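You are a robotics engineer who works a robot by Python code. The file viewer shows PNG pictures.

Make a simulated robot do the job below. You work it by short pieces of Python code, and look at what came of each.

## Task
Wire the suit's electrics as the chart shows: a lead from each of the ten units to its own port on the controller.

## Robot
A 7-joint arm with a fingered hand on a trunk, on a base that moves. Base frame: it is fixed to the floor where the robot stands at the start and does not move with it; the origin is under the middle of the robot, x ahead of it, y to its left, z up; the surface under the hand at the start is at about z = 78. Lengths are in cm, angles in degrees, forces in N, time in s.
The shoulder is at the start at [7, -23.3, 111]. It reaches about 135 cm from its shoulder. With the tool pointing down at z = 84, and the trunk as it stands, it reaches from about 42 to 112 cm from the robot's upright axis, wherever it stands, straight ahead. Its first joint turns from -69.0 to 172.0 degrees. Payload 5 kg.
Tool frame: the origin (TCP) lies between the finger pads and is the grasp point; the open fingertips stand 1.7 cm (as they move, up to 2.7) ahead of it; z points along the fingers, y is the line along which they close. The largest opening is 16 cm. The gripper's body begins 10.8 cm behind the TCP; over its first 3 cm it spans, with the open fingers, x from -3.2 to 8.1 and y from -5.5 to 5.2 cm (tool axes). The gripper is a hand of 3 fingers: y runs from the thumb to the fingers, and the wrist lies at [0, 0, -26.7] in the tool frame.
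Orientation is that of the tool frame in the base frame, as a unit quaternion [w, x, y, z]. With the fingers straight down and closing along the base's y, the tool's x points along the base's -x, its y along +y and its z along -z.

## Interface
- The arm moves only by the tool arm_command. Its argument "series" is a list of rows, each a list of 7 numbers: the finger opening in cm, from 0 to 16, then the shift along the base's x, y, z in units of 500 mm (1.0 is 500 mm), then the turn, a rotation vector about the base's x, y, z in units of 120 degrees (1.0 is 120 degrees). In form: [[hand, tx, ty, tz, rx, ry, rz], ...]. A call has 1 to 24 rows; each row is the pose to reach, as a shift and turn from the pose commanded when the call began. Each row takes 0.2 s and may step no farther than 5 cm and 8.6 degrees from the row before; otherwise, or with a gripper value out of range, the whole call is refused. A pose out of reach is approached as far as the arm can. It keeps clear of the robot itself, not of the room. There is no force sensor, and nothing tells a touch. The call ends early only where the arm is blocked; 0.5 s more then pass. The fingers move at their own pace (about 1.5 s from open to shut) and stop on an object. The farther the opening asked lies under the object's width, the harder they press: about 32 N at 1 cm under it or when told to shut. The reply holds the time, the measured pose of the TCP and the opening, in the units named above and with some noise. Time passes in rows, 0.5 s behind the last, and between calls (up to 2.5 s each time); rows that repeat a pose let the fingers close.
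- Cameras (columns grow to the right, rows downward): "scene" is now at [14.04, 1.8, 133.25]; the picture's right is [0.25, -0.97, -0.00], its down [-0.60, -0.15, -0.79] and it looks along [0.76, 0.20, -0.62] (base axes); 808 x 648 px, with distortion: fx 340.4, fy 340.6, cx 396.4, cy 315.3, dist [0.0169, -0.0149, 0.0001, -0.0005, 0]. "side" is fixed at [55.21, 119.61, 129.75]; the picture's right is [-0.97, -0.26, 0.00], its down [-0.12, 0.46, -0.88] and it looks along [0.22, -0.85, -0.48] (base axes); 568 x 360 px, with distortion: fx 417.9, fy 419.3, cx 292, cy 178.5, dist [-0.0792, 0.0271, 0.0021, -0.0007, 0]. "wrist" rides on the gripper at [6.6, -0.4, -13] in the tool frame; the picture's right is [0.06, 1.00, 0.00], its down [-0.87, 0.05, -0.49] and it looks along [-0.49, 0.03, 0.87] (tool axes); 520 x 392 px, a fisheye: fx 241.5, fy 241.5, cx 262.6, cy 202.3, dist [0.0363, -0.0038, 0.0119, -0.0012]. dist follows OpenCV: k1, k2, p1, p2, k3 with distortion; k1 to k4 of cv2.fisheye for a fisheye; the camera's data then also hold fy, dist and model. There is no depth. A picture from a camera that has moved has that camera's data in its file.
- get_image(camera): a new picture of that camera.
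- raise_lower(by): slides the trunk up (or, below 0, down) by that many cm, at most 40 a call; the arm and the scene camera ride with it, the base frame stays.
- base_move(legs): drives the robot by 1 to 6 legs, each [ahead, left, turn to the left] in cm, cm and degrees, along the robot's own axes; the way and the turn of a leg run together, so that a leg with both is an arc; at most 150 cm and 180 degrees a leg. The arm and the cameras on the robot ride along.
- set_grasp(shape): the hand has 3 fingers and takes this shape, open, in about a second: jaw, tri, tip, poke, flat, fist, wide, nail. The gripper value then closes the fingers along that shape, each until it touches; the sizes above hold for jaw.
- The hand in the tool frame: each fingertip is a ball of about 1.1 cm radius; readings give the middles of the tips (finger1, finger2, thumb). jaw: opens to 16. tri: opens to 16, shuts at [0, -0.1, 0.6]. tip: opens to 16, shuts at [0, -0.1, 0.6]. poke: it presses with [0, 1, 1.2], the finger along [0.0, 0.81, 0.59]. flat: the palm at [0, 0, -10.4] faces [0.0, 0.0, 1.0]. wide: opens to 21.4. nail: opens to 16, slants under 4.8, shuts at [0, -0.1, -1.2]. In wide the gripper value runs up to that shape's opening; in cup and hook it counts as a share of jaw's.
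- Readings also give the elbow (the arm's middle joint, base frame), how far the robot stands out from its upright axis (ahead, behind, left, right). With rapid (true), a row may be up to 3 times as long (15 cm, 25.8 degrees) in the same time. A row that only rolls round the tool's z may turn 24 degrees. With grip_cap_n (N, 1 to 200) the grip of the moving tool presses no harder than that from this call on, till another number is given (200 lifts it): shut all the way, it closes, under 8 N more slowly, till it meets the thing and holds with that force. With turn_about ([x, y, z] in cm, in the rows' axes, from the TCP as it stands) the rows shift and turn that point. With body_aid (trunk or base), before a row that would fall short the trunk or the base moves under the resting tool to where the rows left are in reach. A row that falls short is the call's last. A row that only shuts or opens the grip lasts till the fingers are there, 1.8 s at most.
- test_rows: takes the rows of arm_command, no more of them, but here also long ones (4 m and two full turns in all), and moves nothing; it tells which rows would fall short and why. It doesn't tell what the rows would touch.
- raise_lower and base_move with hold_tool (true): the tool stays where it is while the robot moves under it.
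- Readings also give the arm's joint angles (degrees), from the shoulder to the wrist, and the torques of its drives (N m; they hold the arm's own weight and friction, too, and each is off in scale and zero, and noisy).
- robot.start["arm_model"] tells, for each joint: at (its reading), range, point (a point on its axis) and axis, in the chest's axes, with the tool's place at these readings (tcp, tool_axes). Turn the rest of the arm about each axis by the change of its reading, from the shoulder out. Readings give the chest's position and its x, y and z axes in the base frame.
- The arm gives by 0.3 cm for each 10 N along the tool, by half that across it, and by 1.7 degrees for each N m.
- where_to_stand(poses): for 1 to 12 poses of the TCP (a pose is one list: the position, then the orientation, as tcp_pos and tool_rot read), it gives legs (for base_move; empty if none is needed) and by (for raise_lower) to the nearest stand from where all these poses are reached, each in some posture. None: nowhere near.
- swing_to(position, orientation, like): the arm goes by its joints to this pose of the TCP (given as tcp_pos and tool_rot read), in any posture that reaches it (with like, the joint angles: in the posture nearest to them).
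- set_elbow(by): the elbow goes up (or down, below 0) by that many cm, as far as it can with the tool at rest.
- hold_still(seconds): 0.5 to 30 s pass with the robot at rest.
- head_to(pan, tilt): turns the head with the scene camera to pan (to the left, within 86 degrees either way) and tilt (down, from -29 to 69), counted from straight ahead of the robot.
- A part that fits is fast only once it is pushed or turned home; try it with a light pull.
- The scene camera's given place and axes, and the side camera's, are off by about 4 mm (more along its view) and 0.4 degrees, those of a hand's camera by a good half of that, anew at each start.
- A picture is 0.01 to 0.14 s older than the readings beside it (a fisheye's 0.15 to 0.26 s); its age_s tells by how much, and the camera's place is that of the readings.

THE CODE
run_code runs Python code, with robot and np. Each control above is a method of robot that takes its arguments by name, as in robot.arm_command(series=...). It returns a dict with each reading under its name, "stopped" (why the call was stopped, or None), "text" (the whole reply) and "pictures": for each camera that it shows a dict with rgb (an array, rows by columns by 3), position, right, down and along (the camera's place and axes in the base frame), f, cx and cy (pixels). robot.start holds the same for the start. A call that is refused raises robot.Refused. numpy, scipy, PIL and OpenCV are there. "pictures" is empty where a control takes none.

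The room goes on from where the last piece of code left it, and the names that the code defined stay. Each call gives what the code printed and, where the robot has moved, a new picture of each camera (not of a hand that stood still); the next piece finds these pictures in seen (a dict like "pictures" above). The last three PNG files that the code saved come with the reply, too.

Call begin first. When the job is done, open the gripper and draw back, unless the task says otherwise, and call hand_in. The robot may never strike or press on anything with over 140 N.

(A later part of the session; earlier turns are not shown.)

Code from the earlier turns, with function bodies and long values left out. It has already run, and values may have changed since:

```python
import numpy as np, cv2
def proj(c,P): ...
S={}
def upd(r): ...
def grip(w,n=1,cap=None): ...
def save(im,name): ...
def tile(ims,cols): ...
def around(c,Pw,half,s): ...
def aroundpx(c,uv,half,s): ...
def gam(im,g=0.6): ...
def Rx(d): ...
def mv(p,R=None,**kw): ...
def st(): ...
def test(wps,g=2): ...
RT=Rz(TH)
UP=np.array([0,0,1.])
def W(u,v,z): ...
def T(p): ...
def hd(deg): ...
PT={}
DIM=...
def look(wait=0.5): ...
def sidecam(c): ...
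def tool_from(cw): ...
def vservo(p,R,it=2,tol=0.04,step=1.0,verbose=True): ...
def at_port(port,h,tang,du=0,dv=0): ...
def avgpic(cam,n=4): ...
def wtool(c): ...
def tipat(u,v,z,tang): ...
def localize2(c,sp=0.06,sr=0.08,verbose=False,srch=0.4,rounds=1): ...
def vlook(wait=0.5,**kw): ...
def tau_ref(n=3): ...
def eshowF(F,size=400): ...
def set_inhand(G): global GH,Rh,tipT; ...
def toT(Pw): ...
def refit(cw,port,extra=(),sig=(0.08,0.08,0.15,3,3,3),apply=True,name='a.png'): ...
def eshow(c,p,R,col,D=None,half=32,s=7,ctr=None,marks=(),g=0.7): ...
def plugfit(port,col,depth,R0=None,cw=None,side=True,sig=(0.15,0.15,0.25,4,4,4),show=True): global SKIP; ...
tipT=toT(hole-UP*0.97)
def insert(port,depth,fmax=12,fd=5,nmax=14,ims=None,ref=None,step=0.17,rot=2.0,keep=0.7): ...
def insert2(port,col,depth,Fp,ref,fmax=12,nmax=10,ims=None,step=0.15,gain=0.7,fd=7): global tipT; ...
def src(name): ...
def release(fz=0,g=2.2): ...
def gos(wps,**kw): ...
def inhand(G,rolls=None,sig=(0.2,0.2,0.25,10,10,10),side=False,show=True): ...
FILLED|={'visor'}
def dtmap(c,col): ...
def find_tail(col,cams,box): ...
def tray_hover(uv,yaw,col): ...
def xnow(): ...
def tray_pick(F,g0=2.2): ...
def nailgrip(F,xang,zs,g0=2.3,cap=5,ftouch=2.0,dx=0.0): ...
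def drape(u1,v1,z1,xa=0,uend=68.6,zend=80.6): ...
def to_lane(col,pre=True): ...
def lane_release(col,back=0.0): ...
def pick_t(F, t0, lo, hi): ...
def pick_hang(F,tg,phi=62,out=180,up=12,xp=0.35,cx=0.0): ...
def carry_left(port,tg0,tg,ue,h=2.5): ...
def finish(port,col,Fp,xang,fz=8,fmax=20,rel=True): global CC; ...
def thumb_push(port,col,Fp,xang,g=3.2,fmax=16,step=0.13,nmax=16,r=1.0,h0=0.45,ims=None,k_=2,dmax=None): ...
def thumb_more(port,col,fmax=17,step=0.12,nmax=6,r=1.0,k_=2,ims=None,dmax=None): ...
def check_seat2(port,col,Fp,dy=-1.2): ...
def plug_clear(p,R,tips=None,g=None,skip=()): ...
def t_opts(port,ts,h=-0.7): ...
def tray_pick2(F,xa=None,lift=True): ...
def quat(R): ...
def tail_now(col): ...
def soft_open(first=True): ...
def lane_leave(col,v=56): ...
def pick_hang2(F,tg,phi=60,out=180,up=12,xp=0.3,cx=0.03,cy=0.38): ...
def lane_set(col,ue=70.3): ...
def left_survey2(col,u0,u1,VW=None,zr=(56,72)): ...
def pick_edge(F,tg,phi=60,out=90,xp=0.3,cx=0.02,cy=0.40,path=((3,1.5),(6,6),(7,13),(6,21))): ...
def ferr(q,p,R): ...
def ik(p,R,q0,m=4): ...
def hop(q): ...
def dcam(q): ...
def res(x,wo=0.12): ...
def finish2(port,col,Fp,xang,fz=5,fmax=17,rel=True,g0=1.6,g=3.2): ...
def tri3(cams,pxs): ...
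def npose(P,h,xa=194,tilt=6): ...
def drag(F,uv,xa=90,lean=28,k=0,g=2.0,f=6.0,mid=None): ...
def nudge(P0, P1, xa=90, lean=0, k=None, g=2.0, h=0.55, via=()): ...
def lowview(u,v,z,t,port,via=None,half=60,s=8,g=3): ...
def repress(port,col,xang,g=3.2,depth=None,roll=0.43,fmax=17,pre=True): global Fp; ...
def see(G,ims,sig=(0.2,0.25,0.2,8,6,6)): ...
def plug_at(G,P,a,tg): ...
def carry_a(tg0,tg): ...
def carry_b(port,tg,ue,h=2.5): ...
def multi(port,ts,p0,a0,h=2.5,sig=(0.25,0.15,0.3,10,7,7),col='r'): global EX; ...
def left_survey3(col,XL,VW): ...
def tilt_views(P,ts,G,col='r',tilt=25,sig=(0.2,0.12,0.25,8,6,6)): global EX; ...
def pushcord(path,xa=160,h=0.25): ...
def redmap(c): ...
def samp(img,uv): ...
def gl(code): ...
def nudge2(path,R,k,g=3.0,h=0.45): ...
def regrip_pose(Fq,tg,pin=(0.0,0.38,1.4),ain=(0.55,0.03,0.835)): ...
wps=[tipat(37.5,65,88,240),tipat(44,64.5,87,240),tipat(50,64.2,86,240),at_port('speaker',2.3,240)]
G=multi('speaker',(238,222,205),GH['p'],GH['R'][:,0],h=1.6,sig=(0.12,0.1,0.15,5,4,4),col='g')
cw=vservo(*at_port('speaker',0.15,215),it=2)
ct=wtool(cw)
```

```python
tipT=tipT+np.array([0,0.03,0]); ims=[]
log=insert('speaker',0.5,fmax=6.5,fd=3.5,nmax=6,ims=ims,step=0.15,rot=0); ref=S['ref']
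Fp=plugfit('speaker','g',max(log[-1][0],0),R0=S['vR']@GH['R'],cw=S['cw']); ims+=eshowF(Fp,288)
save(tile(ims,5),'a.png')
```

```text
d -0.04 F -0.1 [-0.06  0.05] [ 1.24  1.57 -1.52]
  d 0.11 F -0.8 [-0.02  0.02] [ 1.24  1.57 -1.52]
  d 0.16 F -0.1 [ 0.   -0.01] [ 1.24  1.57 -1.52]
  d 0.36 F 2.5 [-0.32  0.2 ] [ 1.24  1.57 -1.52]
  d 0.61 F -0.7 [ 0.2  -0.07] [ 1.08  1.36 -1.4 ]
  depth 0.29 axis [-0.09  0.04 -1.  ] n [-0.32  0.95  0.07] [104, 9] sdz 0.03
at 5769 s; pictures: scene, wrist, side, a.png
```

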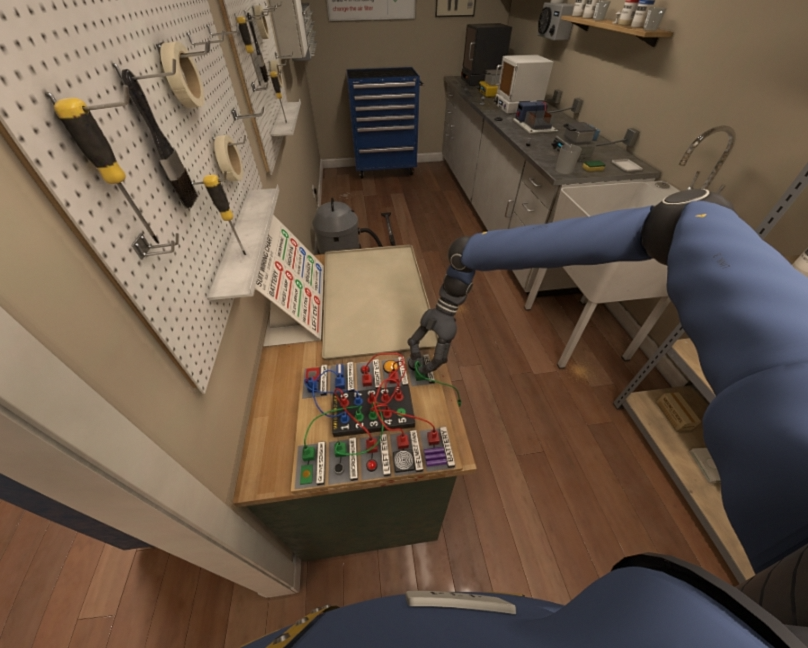

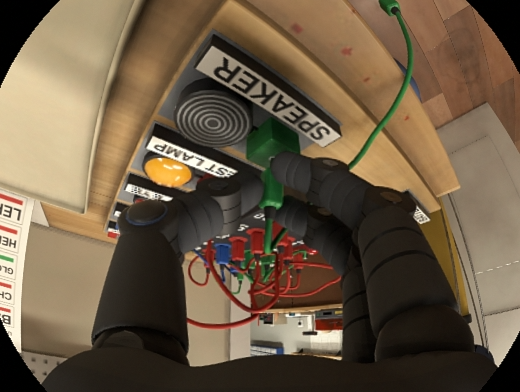

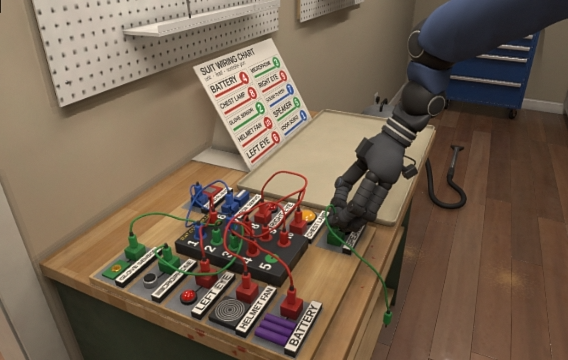

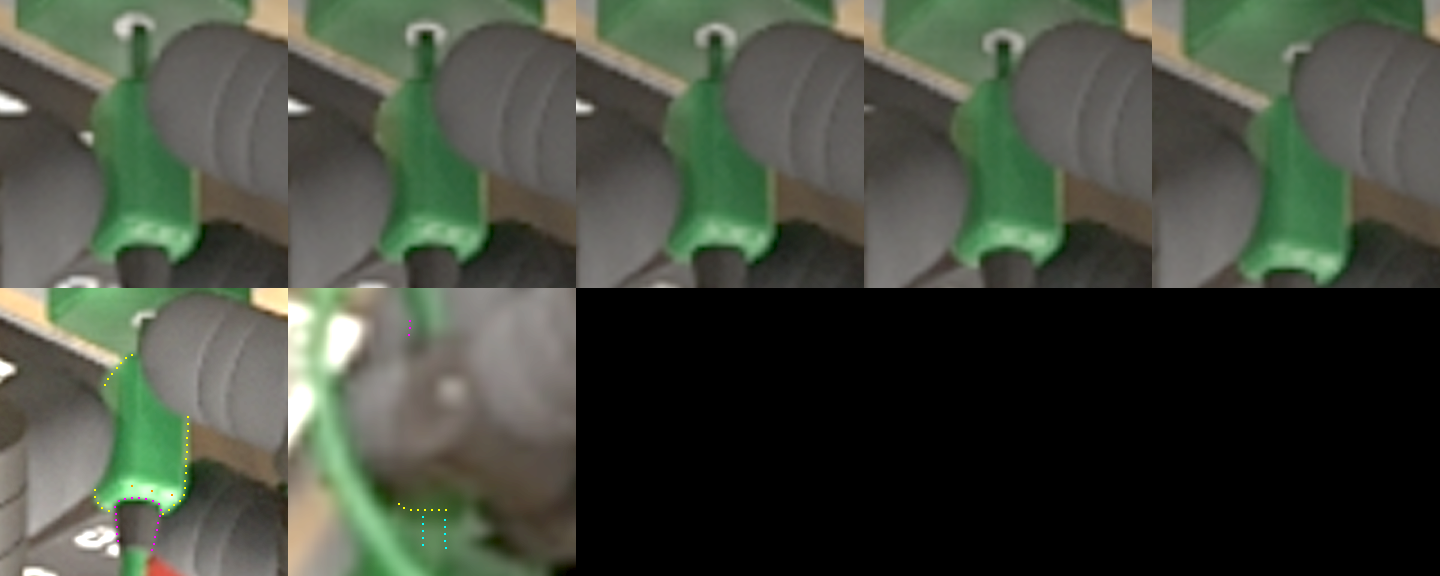

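```python
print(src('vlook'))
for i in range(4):
    cw=vlook(); print(T(S['vp']-S['mp']),T(S['vp']+S['vR']@tipT-W(*PT['speaker'])))
out=[plugfit('speaker','g',0.3,R0=Fp['R']@Rx(ro),cw=cw,sig=(0.1,0.1,0.2,8,5,5)) for ro in (0,15,-15)]; print([round(float(F['score'])) for F in out]); Fq=max(out,key=lambda F:F['score'])
save(tile(eshowF(Fq,450),2),'a.png')
```

```text
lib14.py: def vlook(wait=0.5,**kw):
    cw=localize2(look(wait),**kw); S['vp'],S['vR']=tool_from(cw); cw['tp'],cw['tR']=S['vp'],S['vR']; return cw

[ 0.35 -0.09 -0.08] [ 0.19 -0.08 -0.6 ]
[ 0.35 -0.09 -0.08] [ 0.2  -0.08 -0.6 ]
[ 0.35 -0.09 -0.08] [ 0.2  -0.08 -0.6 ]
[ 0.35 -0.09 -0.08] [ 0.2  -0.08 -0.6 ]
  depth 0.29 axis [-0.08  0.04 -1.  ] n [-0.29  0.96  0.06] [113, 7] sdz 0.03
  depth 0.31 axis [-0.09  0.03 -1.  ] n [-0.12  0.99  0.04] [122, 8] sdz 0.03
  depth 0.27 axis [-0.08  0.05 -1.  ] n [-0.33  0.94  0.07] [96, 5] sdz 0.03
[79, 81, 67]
at 5771 s; pictures: scene, wrist, side, a.png
```

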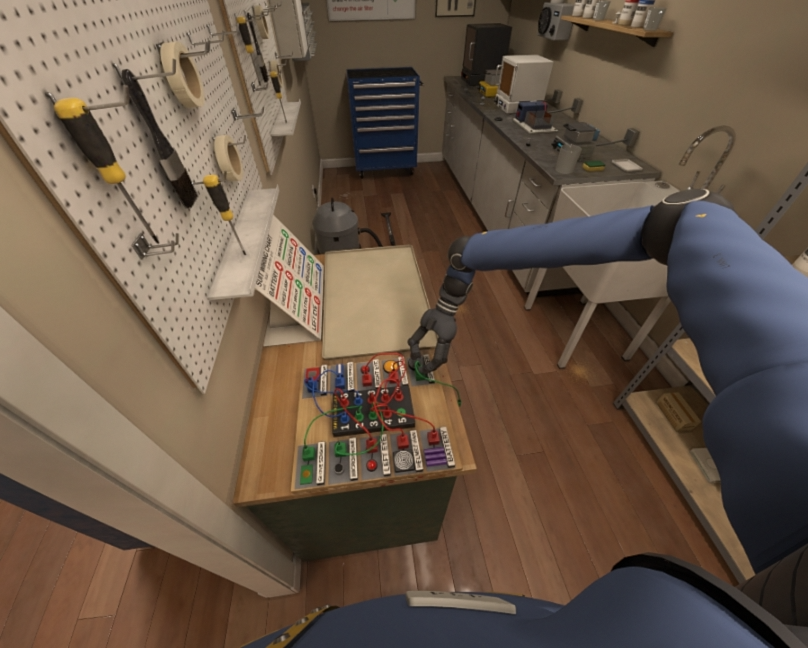

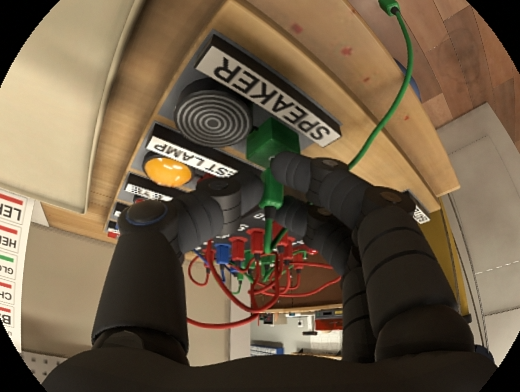

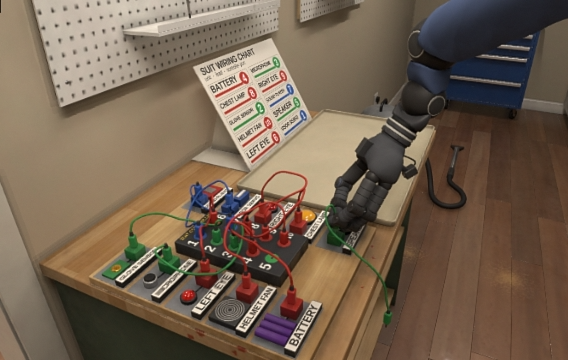

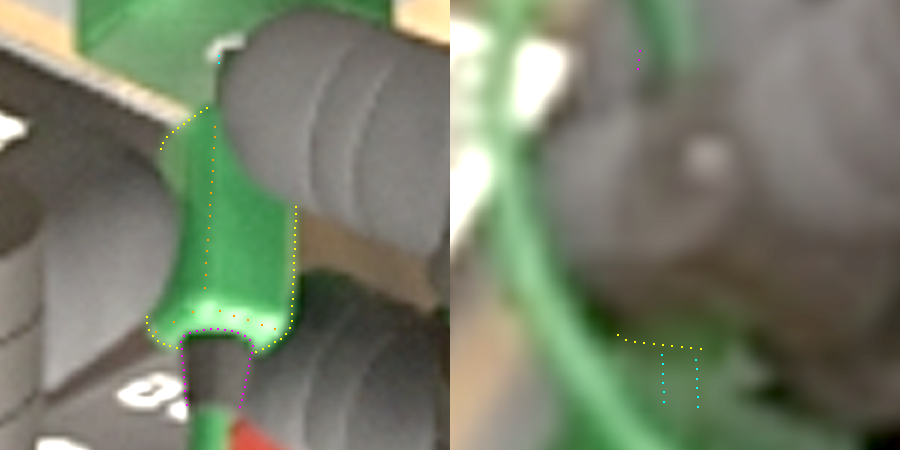

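```python
print(toT(Fq['p']),S['vR'].T@Fq['R'][:,0]); ims=[]
grip(0,2,cap=8); print(S['tips'][:,1])
Fp,log=insert2('speaker','g',0.8,Fq,ref,fmax=10,nmax=1,ims=ims,step=0.0,fd=7)
Fp,log=insert2('speaker','g',0.8,Fp,ref,fmax=10,nmax=3,ims=ims,step=0.15,fd=7); save(tile(ims,5),'a.png'); print(toT(Fp['p']),S['vR'].T@Fp['R'][:,0])
```

```text
[-0.08  0.25  0.59] [0.6  0.03 0.8 ]
[ 1.08  1.36 -1.4 ]
  depth 0.29 axis [-0.07  0.01 -1.  ] n [-0.22  0.97  0.02] [116, 12] sdz 0.03
     F 0.5 tool z 2.87 [ 1.16  1.36 -1.4 ]
  depth 0.35 axis [-0.05  0.01 -1.  ] n [-0.2   0.98  0.02] [107, 13] sdz 0.03
     F 2.7 tool z 2.75 [ 1.16  1.36 -1.31]
  depth 0.42 axis [-0.01  0.   -1.  ] n [-0.19  0.98  0.  ] [101, 11] sdz 0.02
     F 4.3 tool z 2.60 [ 0.99  1.29 -1.31]
  depth 0.40 axis [ 0.01  0.   -1.  ] n [-0.18  0.98 -0.  ] [105, 12] sdz 0.02
     F 6.7 tool z 2.58 [ 0.99  1.37 -1.31]
[-0.21  0.27  0.54] [0.62 0.07 0.78]
at 5778 s; pictures: scene, wrist, side, a.png
```

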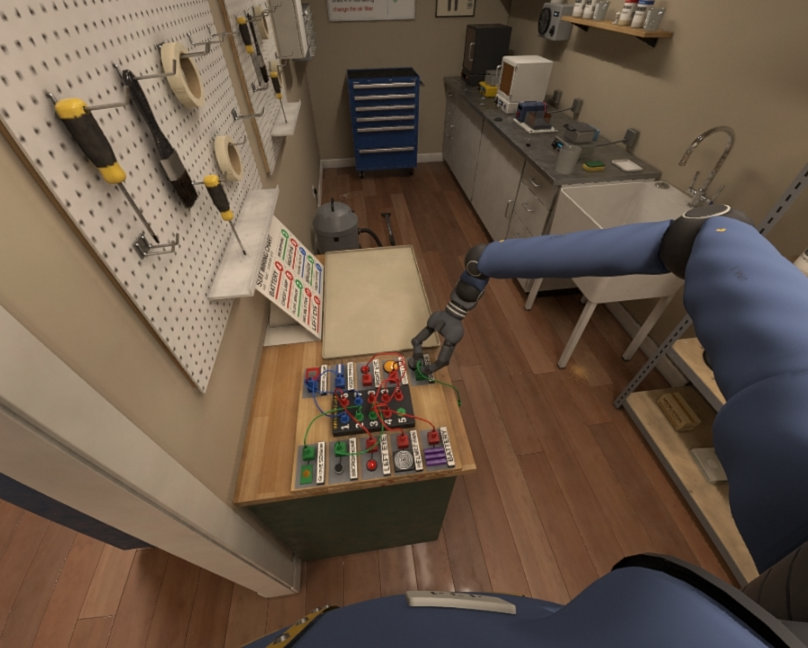

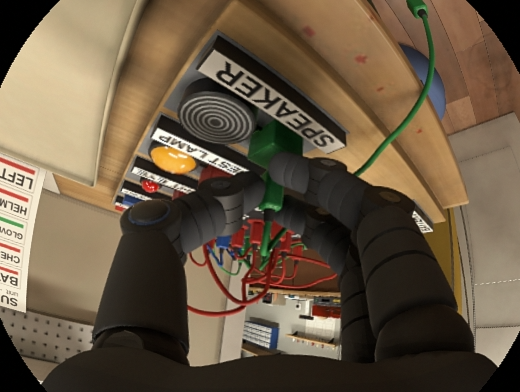

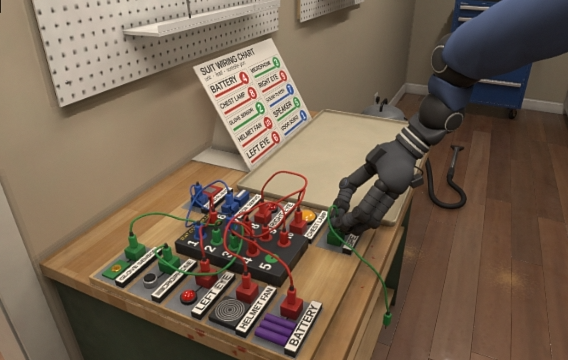

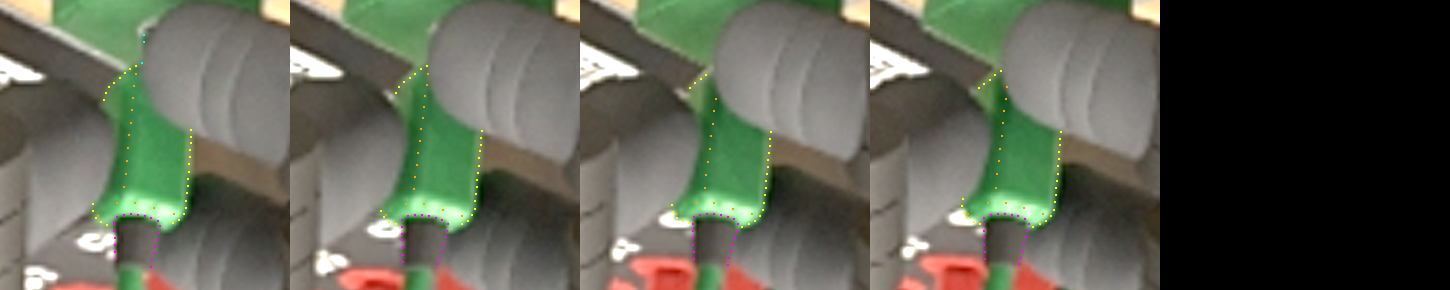

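```python
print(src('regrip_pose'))
ims=[]; mv(S['cp']+UP*0.15)
for g in (0.9,1.3,1.7):
    grip(g,1,cap=3); cw=vlook(); print(S['tips'][:,1]); ims.append(gam(aroundpx(cw,(271,182),38,4),0.6))
out=[plugfit('speaker','g',0.4,R0=Fp['R']@Rx(ro),cw=cw,sig=(0.1,0.1,0.2,8,6,6)) for ro in (0,20,-20)]; print([round(float(F['score'])) for F in out]); Fq=max(out,key=lambda F:F['score'])
save(tile(ims+eshowF(Fq,304),5),'a.png'); print(toT(Fq['p']),S['vR'].T@Fq['R'])
```

```text
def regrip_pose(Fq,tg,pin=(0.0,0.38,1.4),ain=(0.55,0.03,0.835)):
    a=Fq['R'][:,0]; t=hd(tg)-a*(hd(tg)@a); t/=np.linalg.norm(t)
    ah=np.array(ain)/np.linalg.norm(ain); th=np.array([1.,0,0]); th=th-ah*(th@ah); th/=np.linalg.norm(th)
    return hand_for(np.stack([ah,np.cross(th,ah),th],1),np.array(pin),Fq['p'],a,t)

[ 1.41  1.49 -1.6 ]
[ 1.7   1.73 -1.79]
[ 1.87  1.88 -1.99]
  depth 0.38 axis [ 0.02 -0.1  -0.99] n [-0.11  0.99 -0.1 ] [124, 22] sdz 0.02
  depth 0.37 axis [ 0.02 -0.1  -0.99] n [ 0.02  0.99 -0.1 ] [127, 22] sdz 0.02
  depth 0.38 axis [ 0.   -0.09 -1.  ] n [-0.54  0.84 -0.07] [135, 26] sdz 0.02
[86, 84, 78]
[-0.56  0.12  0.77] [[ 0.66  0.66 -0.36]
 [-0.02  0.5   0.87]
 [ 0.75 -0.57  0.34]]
at 5784 s; pictures: scene, wrist, side, a.png
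```

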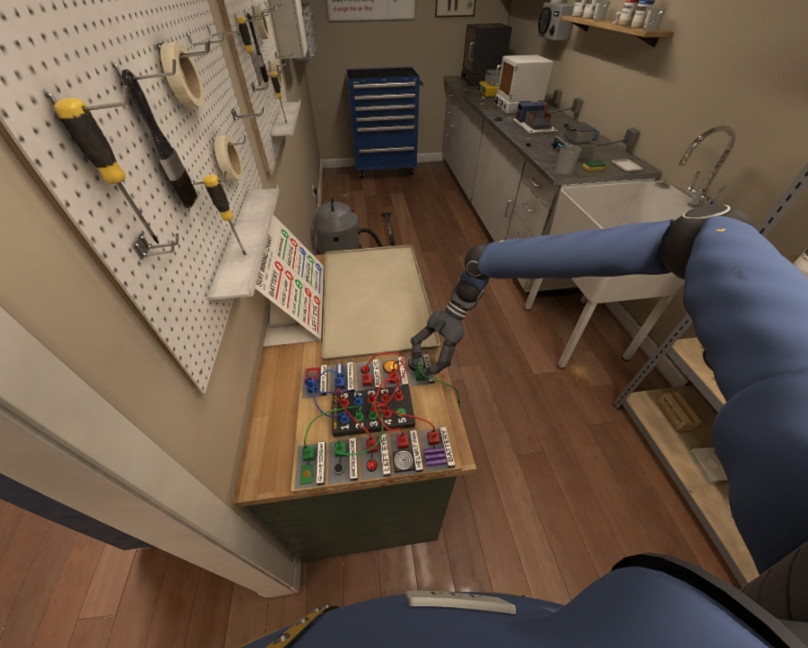

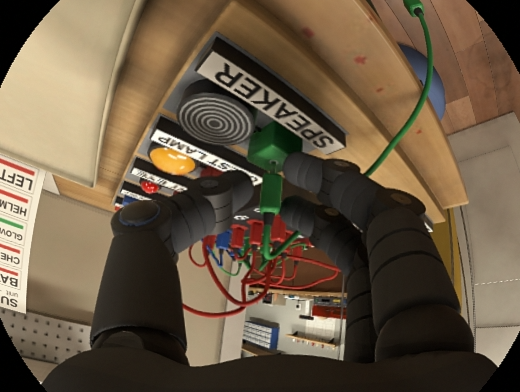

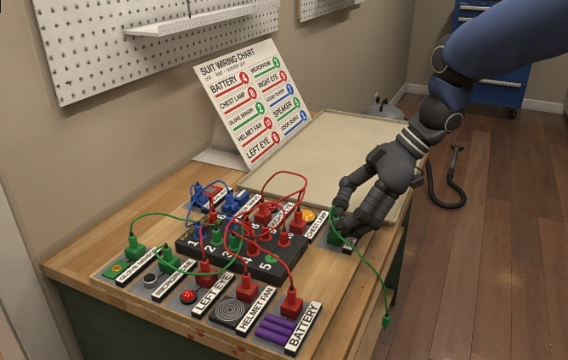

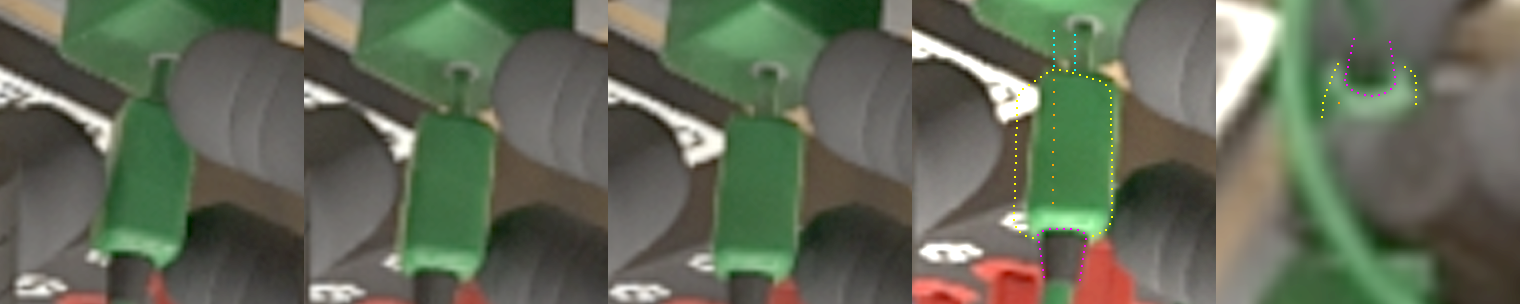

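```python
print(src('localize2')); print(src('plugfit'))
for i in range(3):
    cw=vlook(); print(T(S['vp']-S['mp']),proj(cw,W(*PT['speaker'])),{k:v for k,v in cw.items() if k in('n','rms','nin')})
save(gam(aroundpx(cw,(271,170),38,8),0.6),'a.png')
```

```text
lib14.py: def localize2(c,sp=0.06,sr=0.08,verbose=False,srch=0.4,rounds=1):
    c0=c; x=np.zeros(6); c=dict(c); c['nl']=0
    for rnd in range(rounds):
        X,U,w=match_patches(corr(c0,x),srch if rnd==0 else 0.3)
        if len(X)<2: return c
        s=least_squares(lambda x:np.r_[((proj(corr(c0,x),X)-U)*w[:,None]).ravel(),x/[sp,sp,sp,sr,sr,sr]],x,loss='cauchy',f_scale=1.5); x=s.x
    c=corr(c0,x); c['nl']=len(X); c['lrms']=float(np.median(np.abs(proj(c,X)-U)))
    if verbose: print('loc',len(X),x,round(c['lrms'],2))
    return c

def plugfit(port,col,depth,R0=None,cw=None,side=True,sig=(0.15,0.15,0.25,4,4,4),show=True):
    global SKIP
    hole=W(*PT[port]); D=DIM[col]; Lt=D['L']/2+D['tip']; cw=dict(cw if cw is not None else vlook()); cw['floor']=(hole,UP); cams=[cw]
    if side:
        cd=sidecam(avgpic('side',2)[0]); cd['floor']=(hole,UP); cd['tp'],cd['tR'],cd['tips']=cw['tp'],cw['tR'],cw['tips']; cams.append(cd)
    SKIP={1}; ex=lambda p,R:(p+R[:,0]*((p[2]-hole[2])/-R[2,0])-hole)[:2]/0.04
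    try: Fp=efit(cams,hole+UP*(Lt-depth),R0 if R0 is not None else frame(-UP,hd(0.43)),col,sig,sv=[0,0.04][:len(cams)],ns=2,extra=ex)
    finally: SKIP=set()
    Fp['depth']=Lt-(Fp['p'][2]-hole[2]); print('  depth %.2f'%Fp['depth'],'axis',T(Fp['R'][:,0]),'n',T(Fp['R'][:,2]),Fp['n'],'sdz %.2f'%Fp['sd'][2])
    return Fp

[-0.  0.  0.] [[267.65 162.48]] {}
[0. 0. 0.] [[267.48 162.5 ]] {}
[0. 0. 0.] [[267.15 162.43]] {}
at 5785 s; pictures: scene, wrist, side, a.png
```

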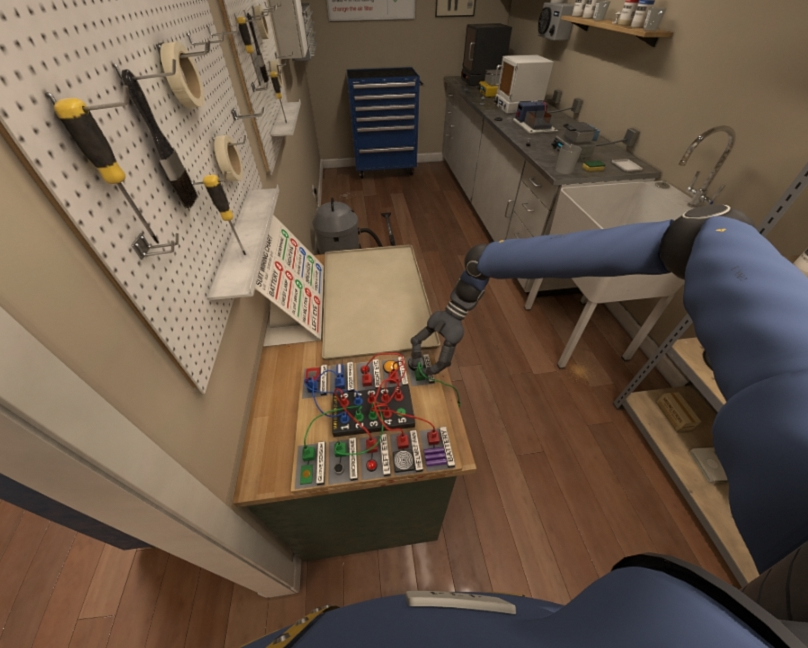

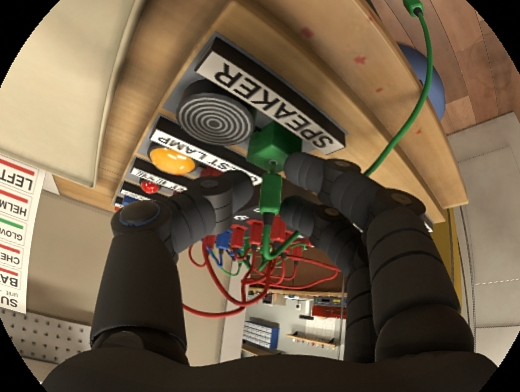

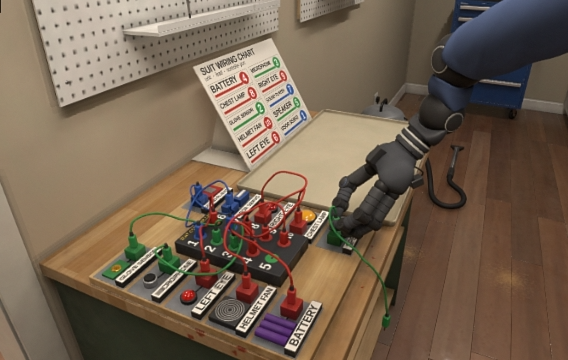

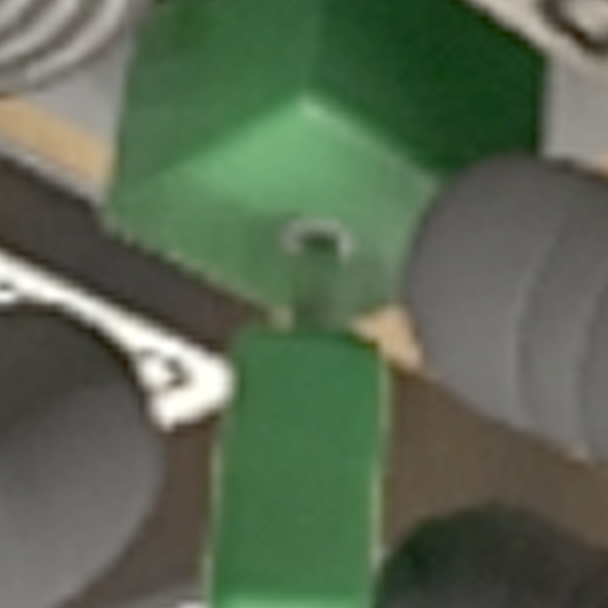

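```python
S['vo']=RT@np.array([0.35,-0.09,-0.08])
def vlook(wait=0.5,**kw):
    c=look(wait); c1=dict(c); c1['position']=np.array(c['position'])+S['vo']
    cw=localize2(c1,**kw)
    if cw['nl']<6:
        c2=localize2(c1,srch=0.8,rounds=2,sp=0.2)
        if c2['nl']>cw['nl']: cw=c2
    S['vp'],S['vR']=tool_from(cw); cw['tp'],cw['tR']=S['vp'],S['vR']
    if cw['nl']>=6: S['vo']=0.5*S['vo']+0.5*(S['vp']-S['mp'])
    else: print('  !few landmarks',cw['nl'])
    return cw
for i in range(3):
    cw=vlook(); print(T(S['vp']-S['mp']),proj(cw,W(*PT['speaker'])),cw['nl'],cw.get('lrms'))
out=[plugfit('speaker','g',0.4,R0=Fp['R']@Rx(ro),cw=cw,sig=(0.1,0.1,0.2,8,6,6)) for ro in (0,20,-20,45)]; print([round(float(F['score'])) for F in out]); Fq=max(out,key=lambda F:F['score'])
save(tile(eshowF(Fq,400),2),'a.png'); print(toT(Fq['p']),S['vR'].T@Fq['R'])
```

```text
[ 0.4  -0.14 -0.01] [[273.02 161.49]] 11 0.037653945353007146
[ 0.43 -0.15 -0.03] [[273.33 161.5 ]] 12 0.0428442341584514
[ 0.42 -0.15 -0.02] [[273.18 161.47]] 12 0.0389079759903197
  depth 0.31 axis [-0.03 -0.03 -1.  ] n [-0.44  0.9  -0.02] [161, 26] sdz 0.02
  depth 0.35 axis [-0.05 -0.04 -1.  ] n [ 0.58  0.81 -0.07] [155, 26] sdz 0.02
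  depth 0.33 axis [-0.04 -0.03 -1.  ] n [-0.58  0.82 -0.01] [160, 23] sdz 0.02
  depth 0.34 axis [-0.05 -0.03 -1.  ] n [ 0.71  0.7  -0.06] [163, 27] sdz 0.02
[117, 107, 123, 117]
[-0.43  0.24  0.55] [[ 0.67  0.74 -0.06]
 [ 0.07  0.02  1.  ]
 [ 0.74 -0.67 -0.03]]
at 5787 s; pictures: scene, wrist, side, a.png
```

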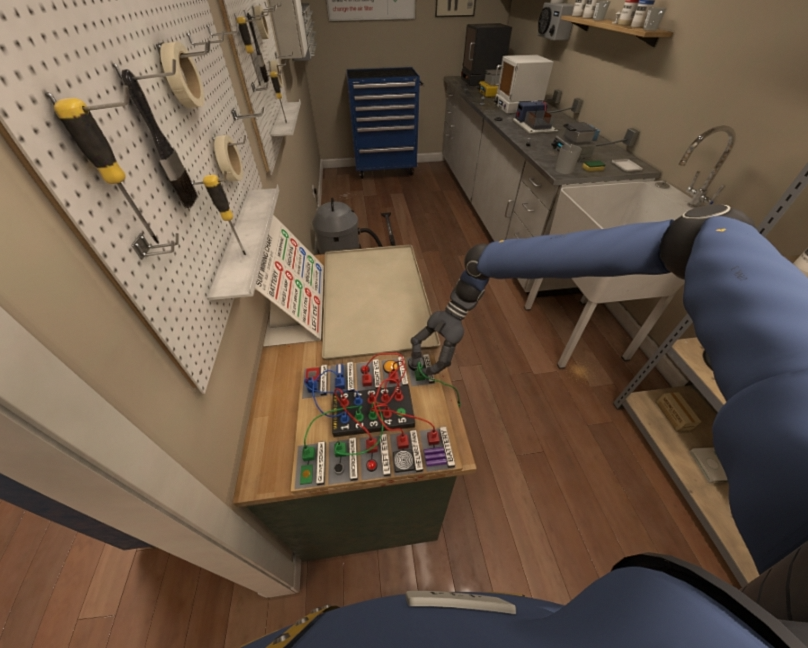

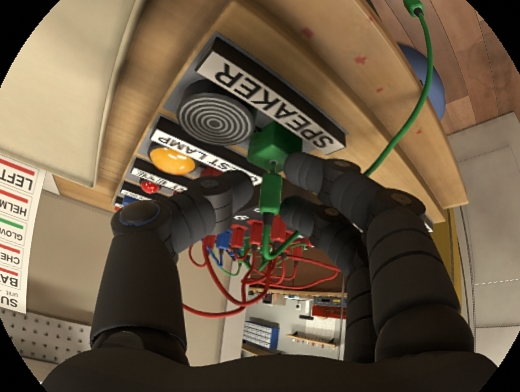

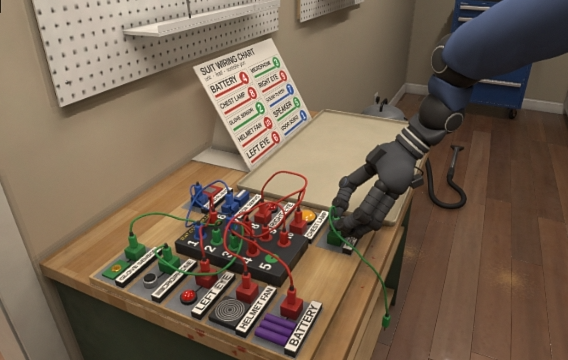

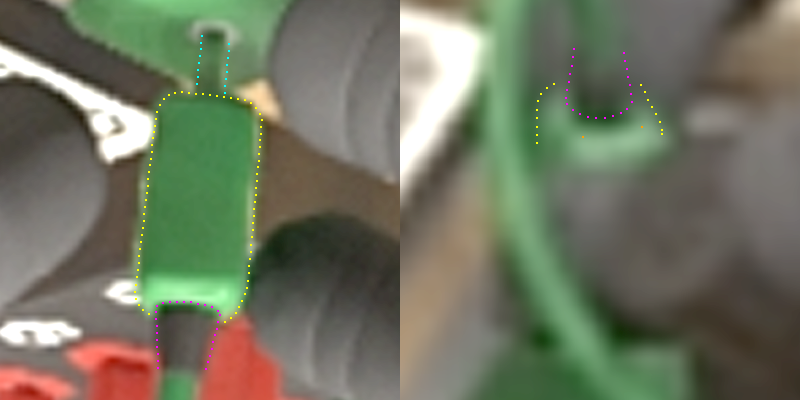

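```python
grip(2.1,1)
S['off']=S['cp']-S['vp']
pG,RG=regrip_pose(Fq,218,pin=(0.35,0.13,1.35),ain=(0.56,0.0,0.83))
mv(pG+S['off'],RG,step=0.4,astep=2); cw=vservo(pG,RG,it=2); ims=[]
out=[plugfit('speaker','g',0.33,R0=Fq['R']@Rx(ro),cw=cw,sig=(0.1,0.1,0.15,8,5,5)) for ro in (0,20,-20)]; Fq=max(out,key=lambda F:F['score'])
save(tile(eshowF(Fq,400),2),'a.png'); print(toT(Fq['p']),S['vR'].T@Fq['R'],S['tips'])
```

```text
vservo [-0.    0.   -0.01] [-0.17  0.06 -0.44] 15
  depth 0.26 axis [-0.03 -0.05 -1.  ] n [-0.66  0.75 -0.02] [160, 4] sdz 0.03
  depth 0.26 axis [-0.02 -0.06 -1.  ] n [-0.59  0.8  -0.03] [165, 3] sdz 0.04
  depth 0.21 axis [-0.02 -0.03 -1.  ] n [-0.76  0.65 -0.01] [161, 7] sdz 0.04
[0.33 0.12 1.3 ] [[ 0.56  0.83  0.05]
 [-0.02 -0.05  1.  ]
 [ 0.83 -0.56 -0.01]] [[ 1.49  2.23  0.72]
 [-1.46  2.07  0.65]
 [ 0.04 -2.22  0.47]]
at 5790 s; pictures: scene, wrist, side, a.png
```

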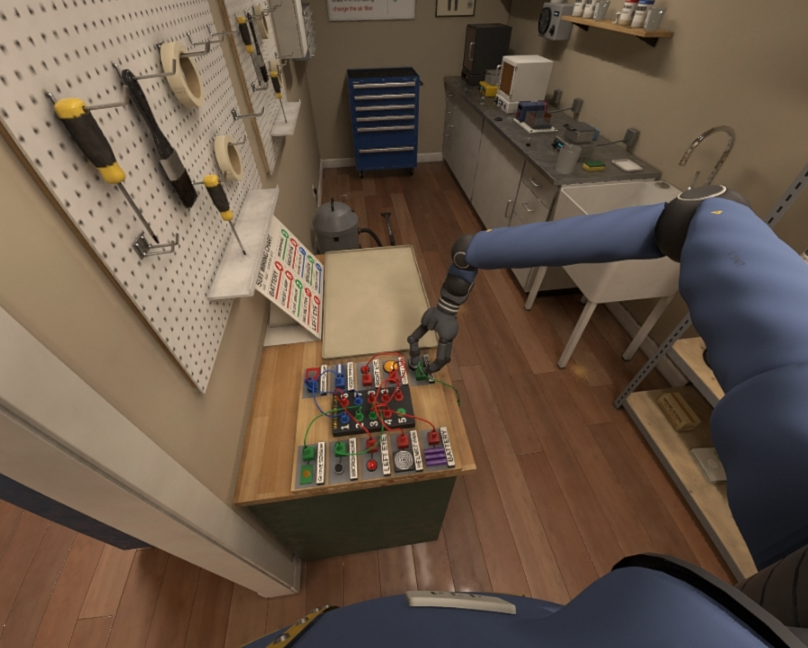

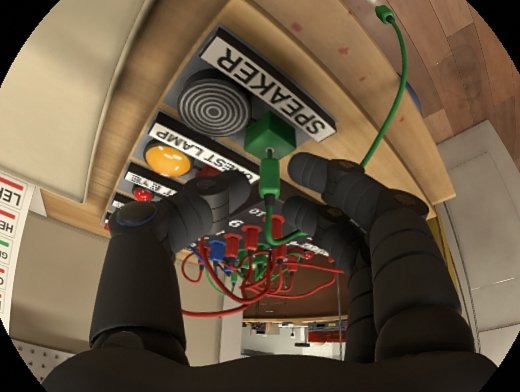

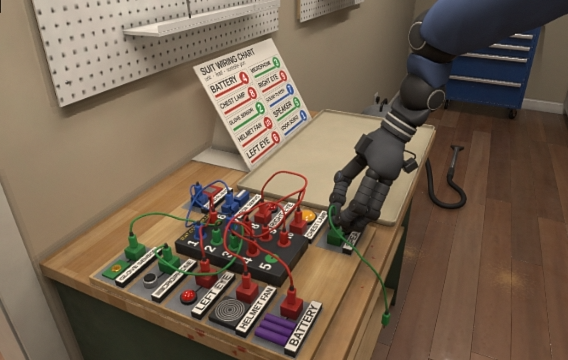

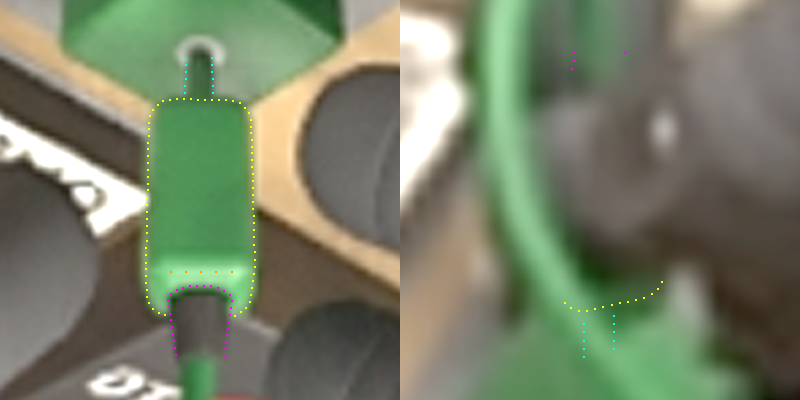

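```python
ims=[]
for w in (1.4,0.9,0.4,0.0):
    grip(w,1,cap=4); print(S['tips'][:,1])
grip(0,2,cap=8); cw=vlook(); print(S['tips'][:,1]); ref=tau_ref(2)
out=[plugfit('speaker','g',0.3,R0=Fq['R']@Rx(ro),cw=cw,sig=(0.1,0.1,0.15,8,5,5)) for ro in (0,20,-20)]; Fp=max(out,key=lambda F:F['score']); ims.append(eshowF(Fp,290)[0])
Fp,log=insert2('speaker','g',0.9,Fp,ref,fmax=12,nmax=5,ims=ims,step=0.16,fd=7); save(tile(ims,6),'a.png'); print(toT(Fp['p']),S['vR'].T@Fp['R'][:,0])
```

```text
[ 2.23  2.07 -2.22]
[ 2.23  2.07 -2.22]
[ 2.23  2.07 -2.22]
[ 2.23  2.07 -2.22]
[ 1.28  1.56 -1.31]
  depth 0.21 axis [ 0.02 -0.07 -1.  ] n [-0.53  0.85 -0.07] [105, 8] sdz 0.04
  depth 0.21 axis [ 0.01 -0.07 -1.  ] n [-0.48  0.87 -0.07] [102, 9] sdz 0.04
  depth 0.25 axis [-0.01 -0.07 -1.  ] n [-0.69  0.72 -0.04] [103, 9] sdz 0.03
  depth 0.25 axis [ 0.04 -0.03 -1.  ] n [-0.49  0.87 -0.05] [87, 5] sdz 0.05
     F 1.7 tool z 3.57 [ 1.28  1.56 -1.12]
  depth 0.38 axis [ 0.02 -0.   -1.  ] n [-0.48  0.87 -0.01] [89, 5] sdz 0.04
     F -0.1 tool z 3.40 [ 1.28  1.56 -1.12]
  depth 0.52 axis [-0.02 -0.01 -1.  ] n [-0.49  0.87  0.  ] [90, 7] sdz 0.04
     F 1.4 tool z 3.29 [ 1.28  1.56 -1.12]
  depth 0.54 axis [-0.02  0.   -1.  ] n [-0.48  0.88  0.01] [97, 8] sdz 0.04
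     F 3.0 tool z 3.26 [ 1.28  1.56 -1.16]
  depth 0.67 axis [-0.02 -0.01 -1.  ] n [-0.49  0.87 -0.  ] [94, 9] sdz 0.04
     F 3.6 tool z 3.15 [ 1.28  1.56 -1.16]
[0.31 0.3  1.19] [ 0.55 -0.08  0.83]
at 5814 s; pictures: scene, wrist, side, a.png
```

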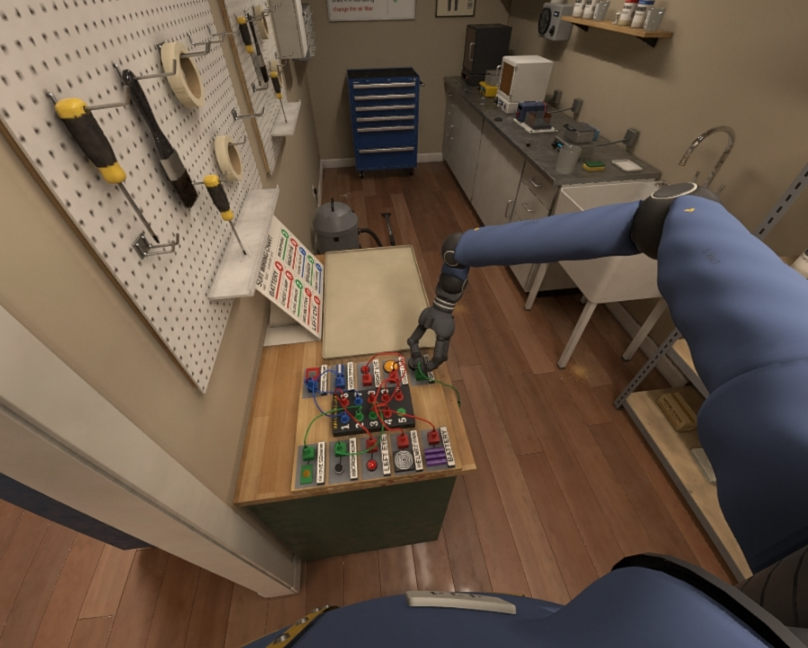

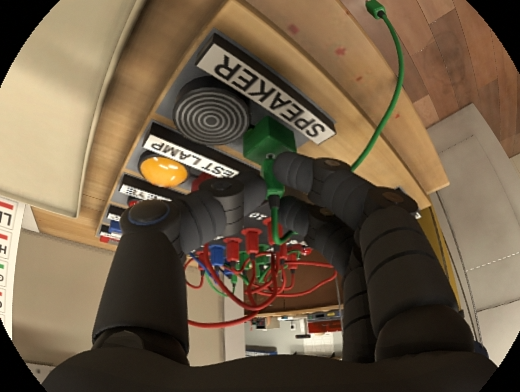

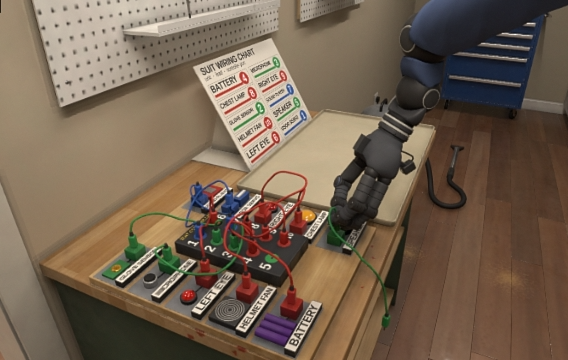

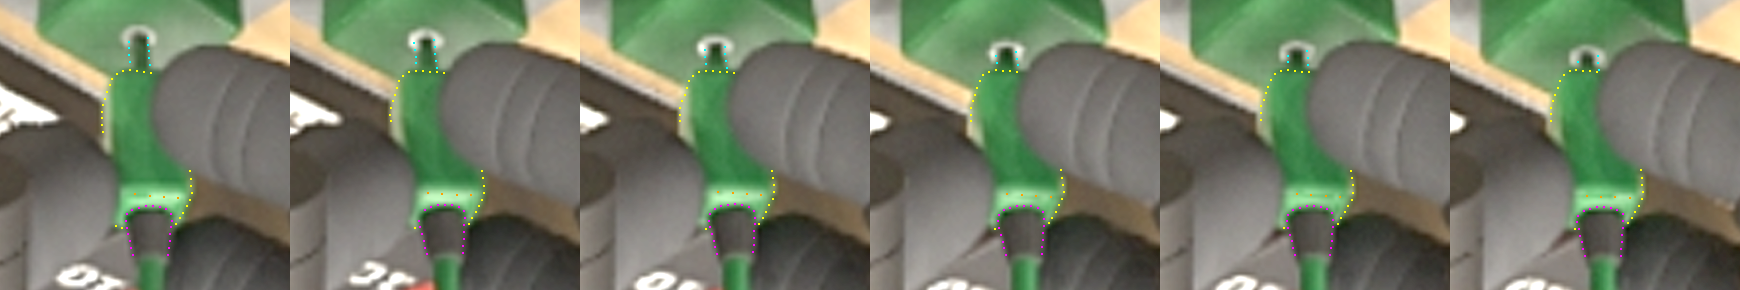

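```python
ims=[]
Fp,log=insert2('speaker','g',1.38,Fp,ref,fmax=11,nmax=8,ims=ims,step=0.16,fd=7); save(tile(ims,4),'a.png'); print(toT(Fp['p']),S['vR'].T@Fp['R'][:,0],DIM['g'])
```

```text
depth 0.84 axis [-0.02 -0.01 -1.  ] n [-0.51  0.86 -0.  ] [91, 5] sdz 0.04
     F 6.0 tool z 3.01 [ 1.24  1.56 -1.16]
  depth 1.17 axis [-0.03 -0.03 -1.  ] n [-0.51  0.86 -0.01] [92, 9] sdz 0.03
     F 3.1 tool z 2.73 [ 1.34  1.56 -1.16]
  depth 1.31 axis [-0.02 -0.03 -1.  ] n [-0.5   0.87 -0.01] [89, 9] sdz 0.03
     F 5.4 tool z 2.60 [ 1.34  1.56 -1.16]
  depth 1.37 axis [-0.01 -0.02 -1.  ] n [-0.48  0.88 -0.01] [95, 7] sdz 0.03
     F 6.3 tool z 2.49 [ 1.34  1.56 -1.16]
  depth 1.36 axis [ 0.   -0.01 -1.  ] n [-0.49  0.87 -0.01] [88, 4] sdz 0.03
     F 10.3 tool z 2.42 [ 1.34  1.55 -1.16]
  depth 1.38 axis [-0.01 -0.01 -1.  ] n [-0.47  0.88 -0.  ] [88, 6] sdz 0.03
     F 8.9 tool z 2.37 [ 1.24  1.65 -1.13]
  depth 1.35 axis [-0.02  0.02 -1.  ] n [-0.45  0.89  0.03] [90, 6] sdz 0.03
     F 6.1 tool z 2.11 [ 1.42  1.78 -1.18]
  depth 1.34 axis [-0.01  0.03 -1.  ] n [-0.45  0.89  0.03] [91, 6] sdz 0.03
     F 8.8 tool z 2.07 [ 1.42  1.71 -1.25]
[-0.24  0.26  1.17] [ 0.62 -0.06  0.78] {'L': 2.54, 'w': 1.24, 'h': 1.24, 'rad': 0.28, 'tip': 1.4, 'tw': 0.35, 'th': 0.35, 'b0': 0.37, 'b1': 0.26, 'bl': 0.76, 'tr': 0.12}
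at 5829 s; pictures: scene, wrist, side, a.png
```

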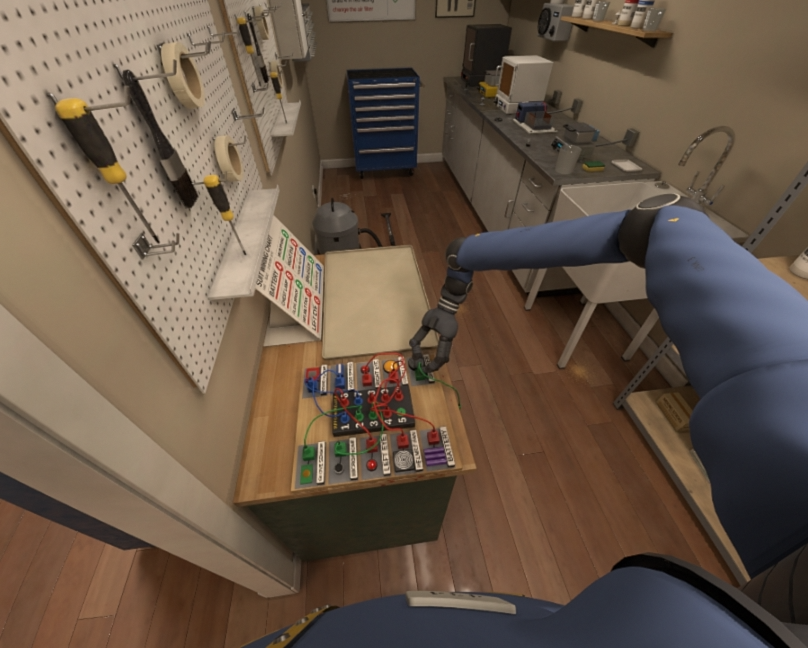

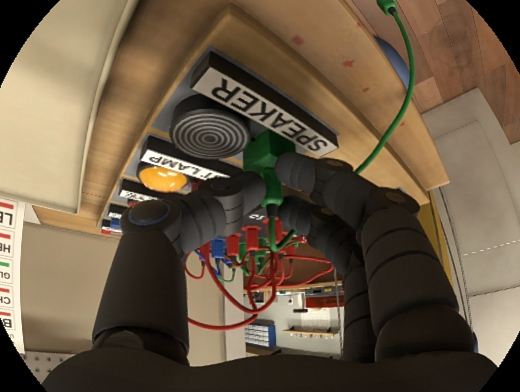

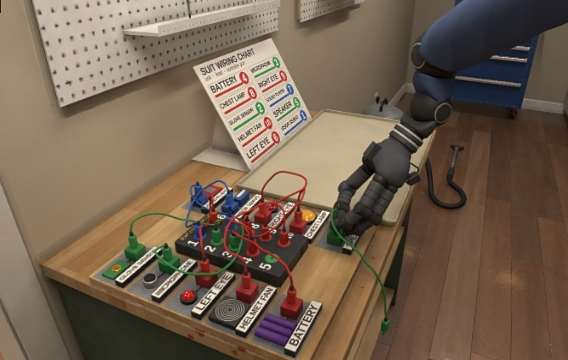

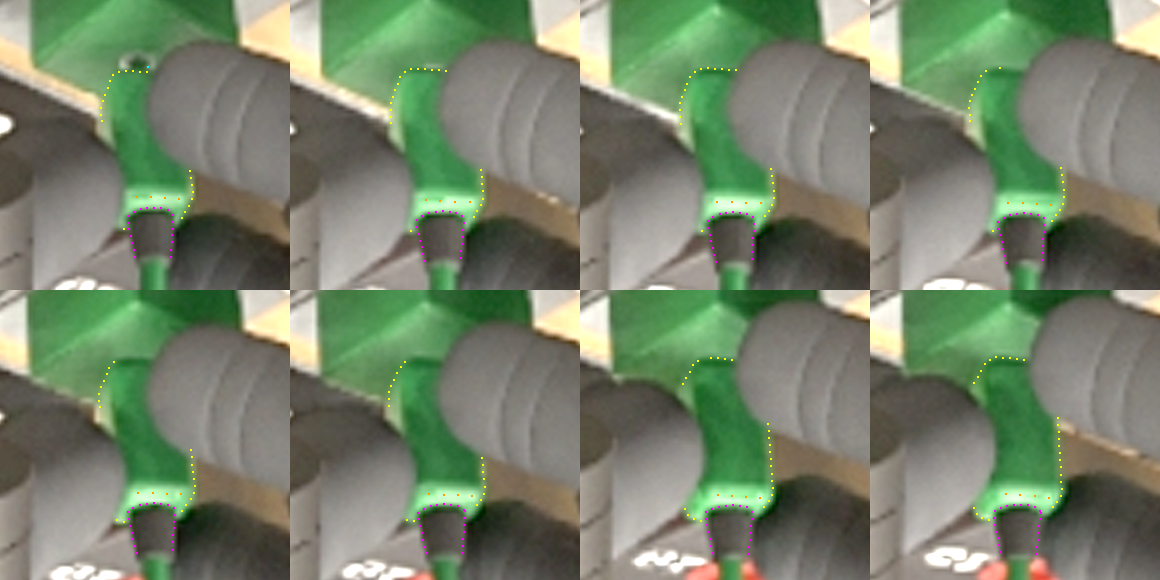

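```python
ims=[]; release(6,g=2.0); cw=vlook(); ims.append(gam(aroundpx(cw,(271,182),38,4),0.6))
mv(S['cp']-S['cR'][:,2]*1.5+UP*0.5,step=0.6); cw=vlook()
out=[plugfit('speaker','g',1.35,R0=Fp['R']@Rx(ro),cw=cw,sig=(0.1,0.1,0.15,8,5,5)) for ro in (0,20,-20)]; Fq=max(out,key=lambda F:F['score']); ims+=eshowF(Fq,304)
mv(S['cp']-S['cR'][:,2]*4+hd(250)*1.5,step=0.8); upd(robot.hold_still(seconds=1)); FILLED.add('speaker')
save(tile(ims,3),'a.png')
```

```text
depth 1.34 axis [-0.02 -0.01 -1.  ] n [-0.43  0.9  -0.  ] [154, 21] sdz 0.02
  depth 1.34 axis [-0.02 -0.01 -1.  ] n [-0.41  0.91 -0.  ] [153, 21] sdz 0.03
  depth 1.33 axis [-0.02 -0.01 -1.  ] n [-0.45  0.89  0.  ] [155, 23] sdz 0.02
at 5837 s; pictures: scene, wrist, side, a.png
```

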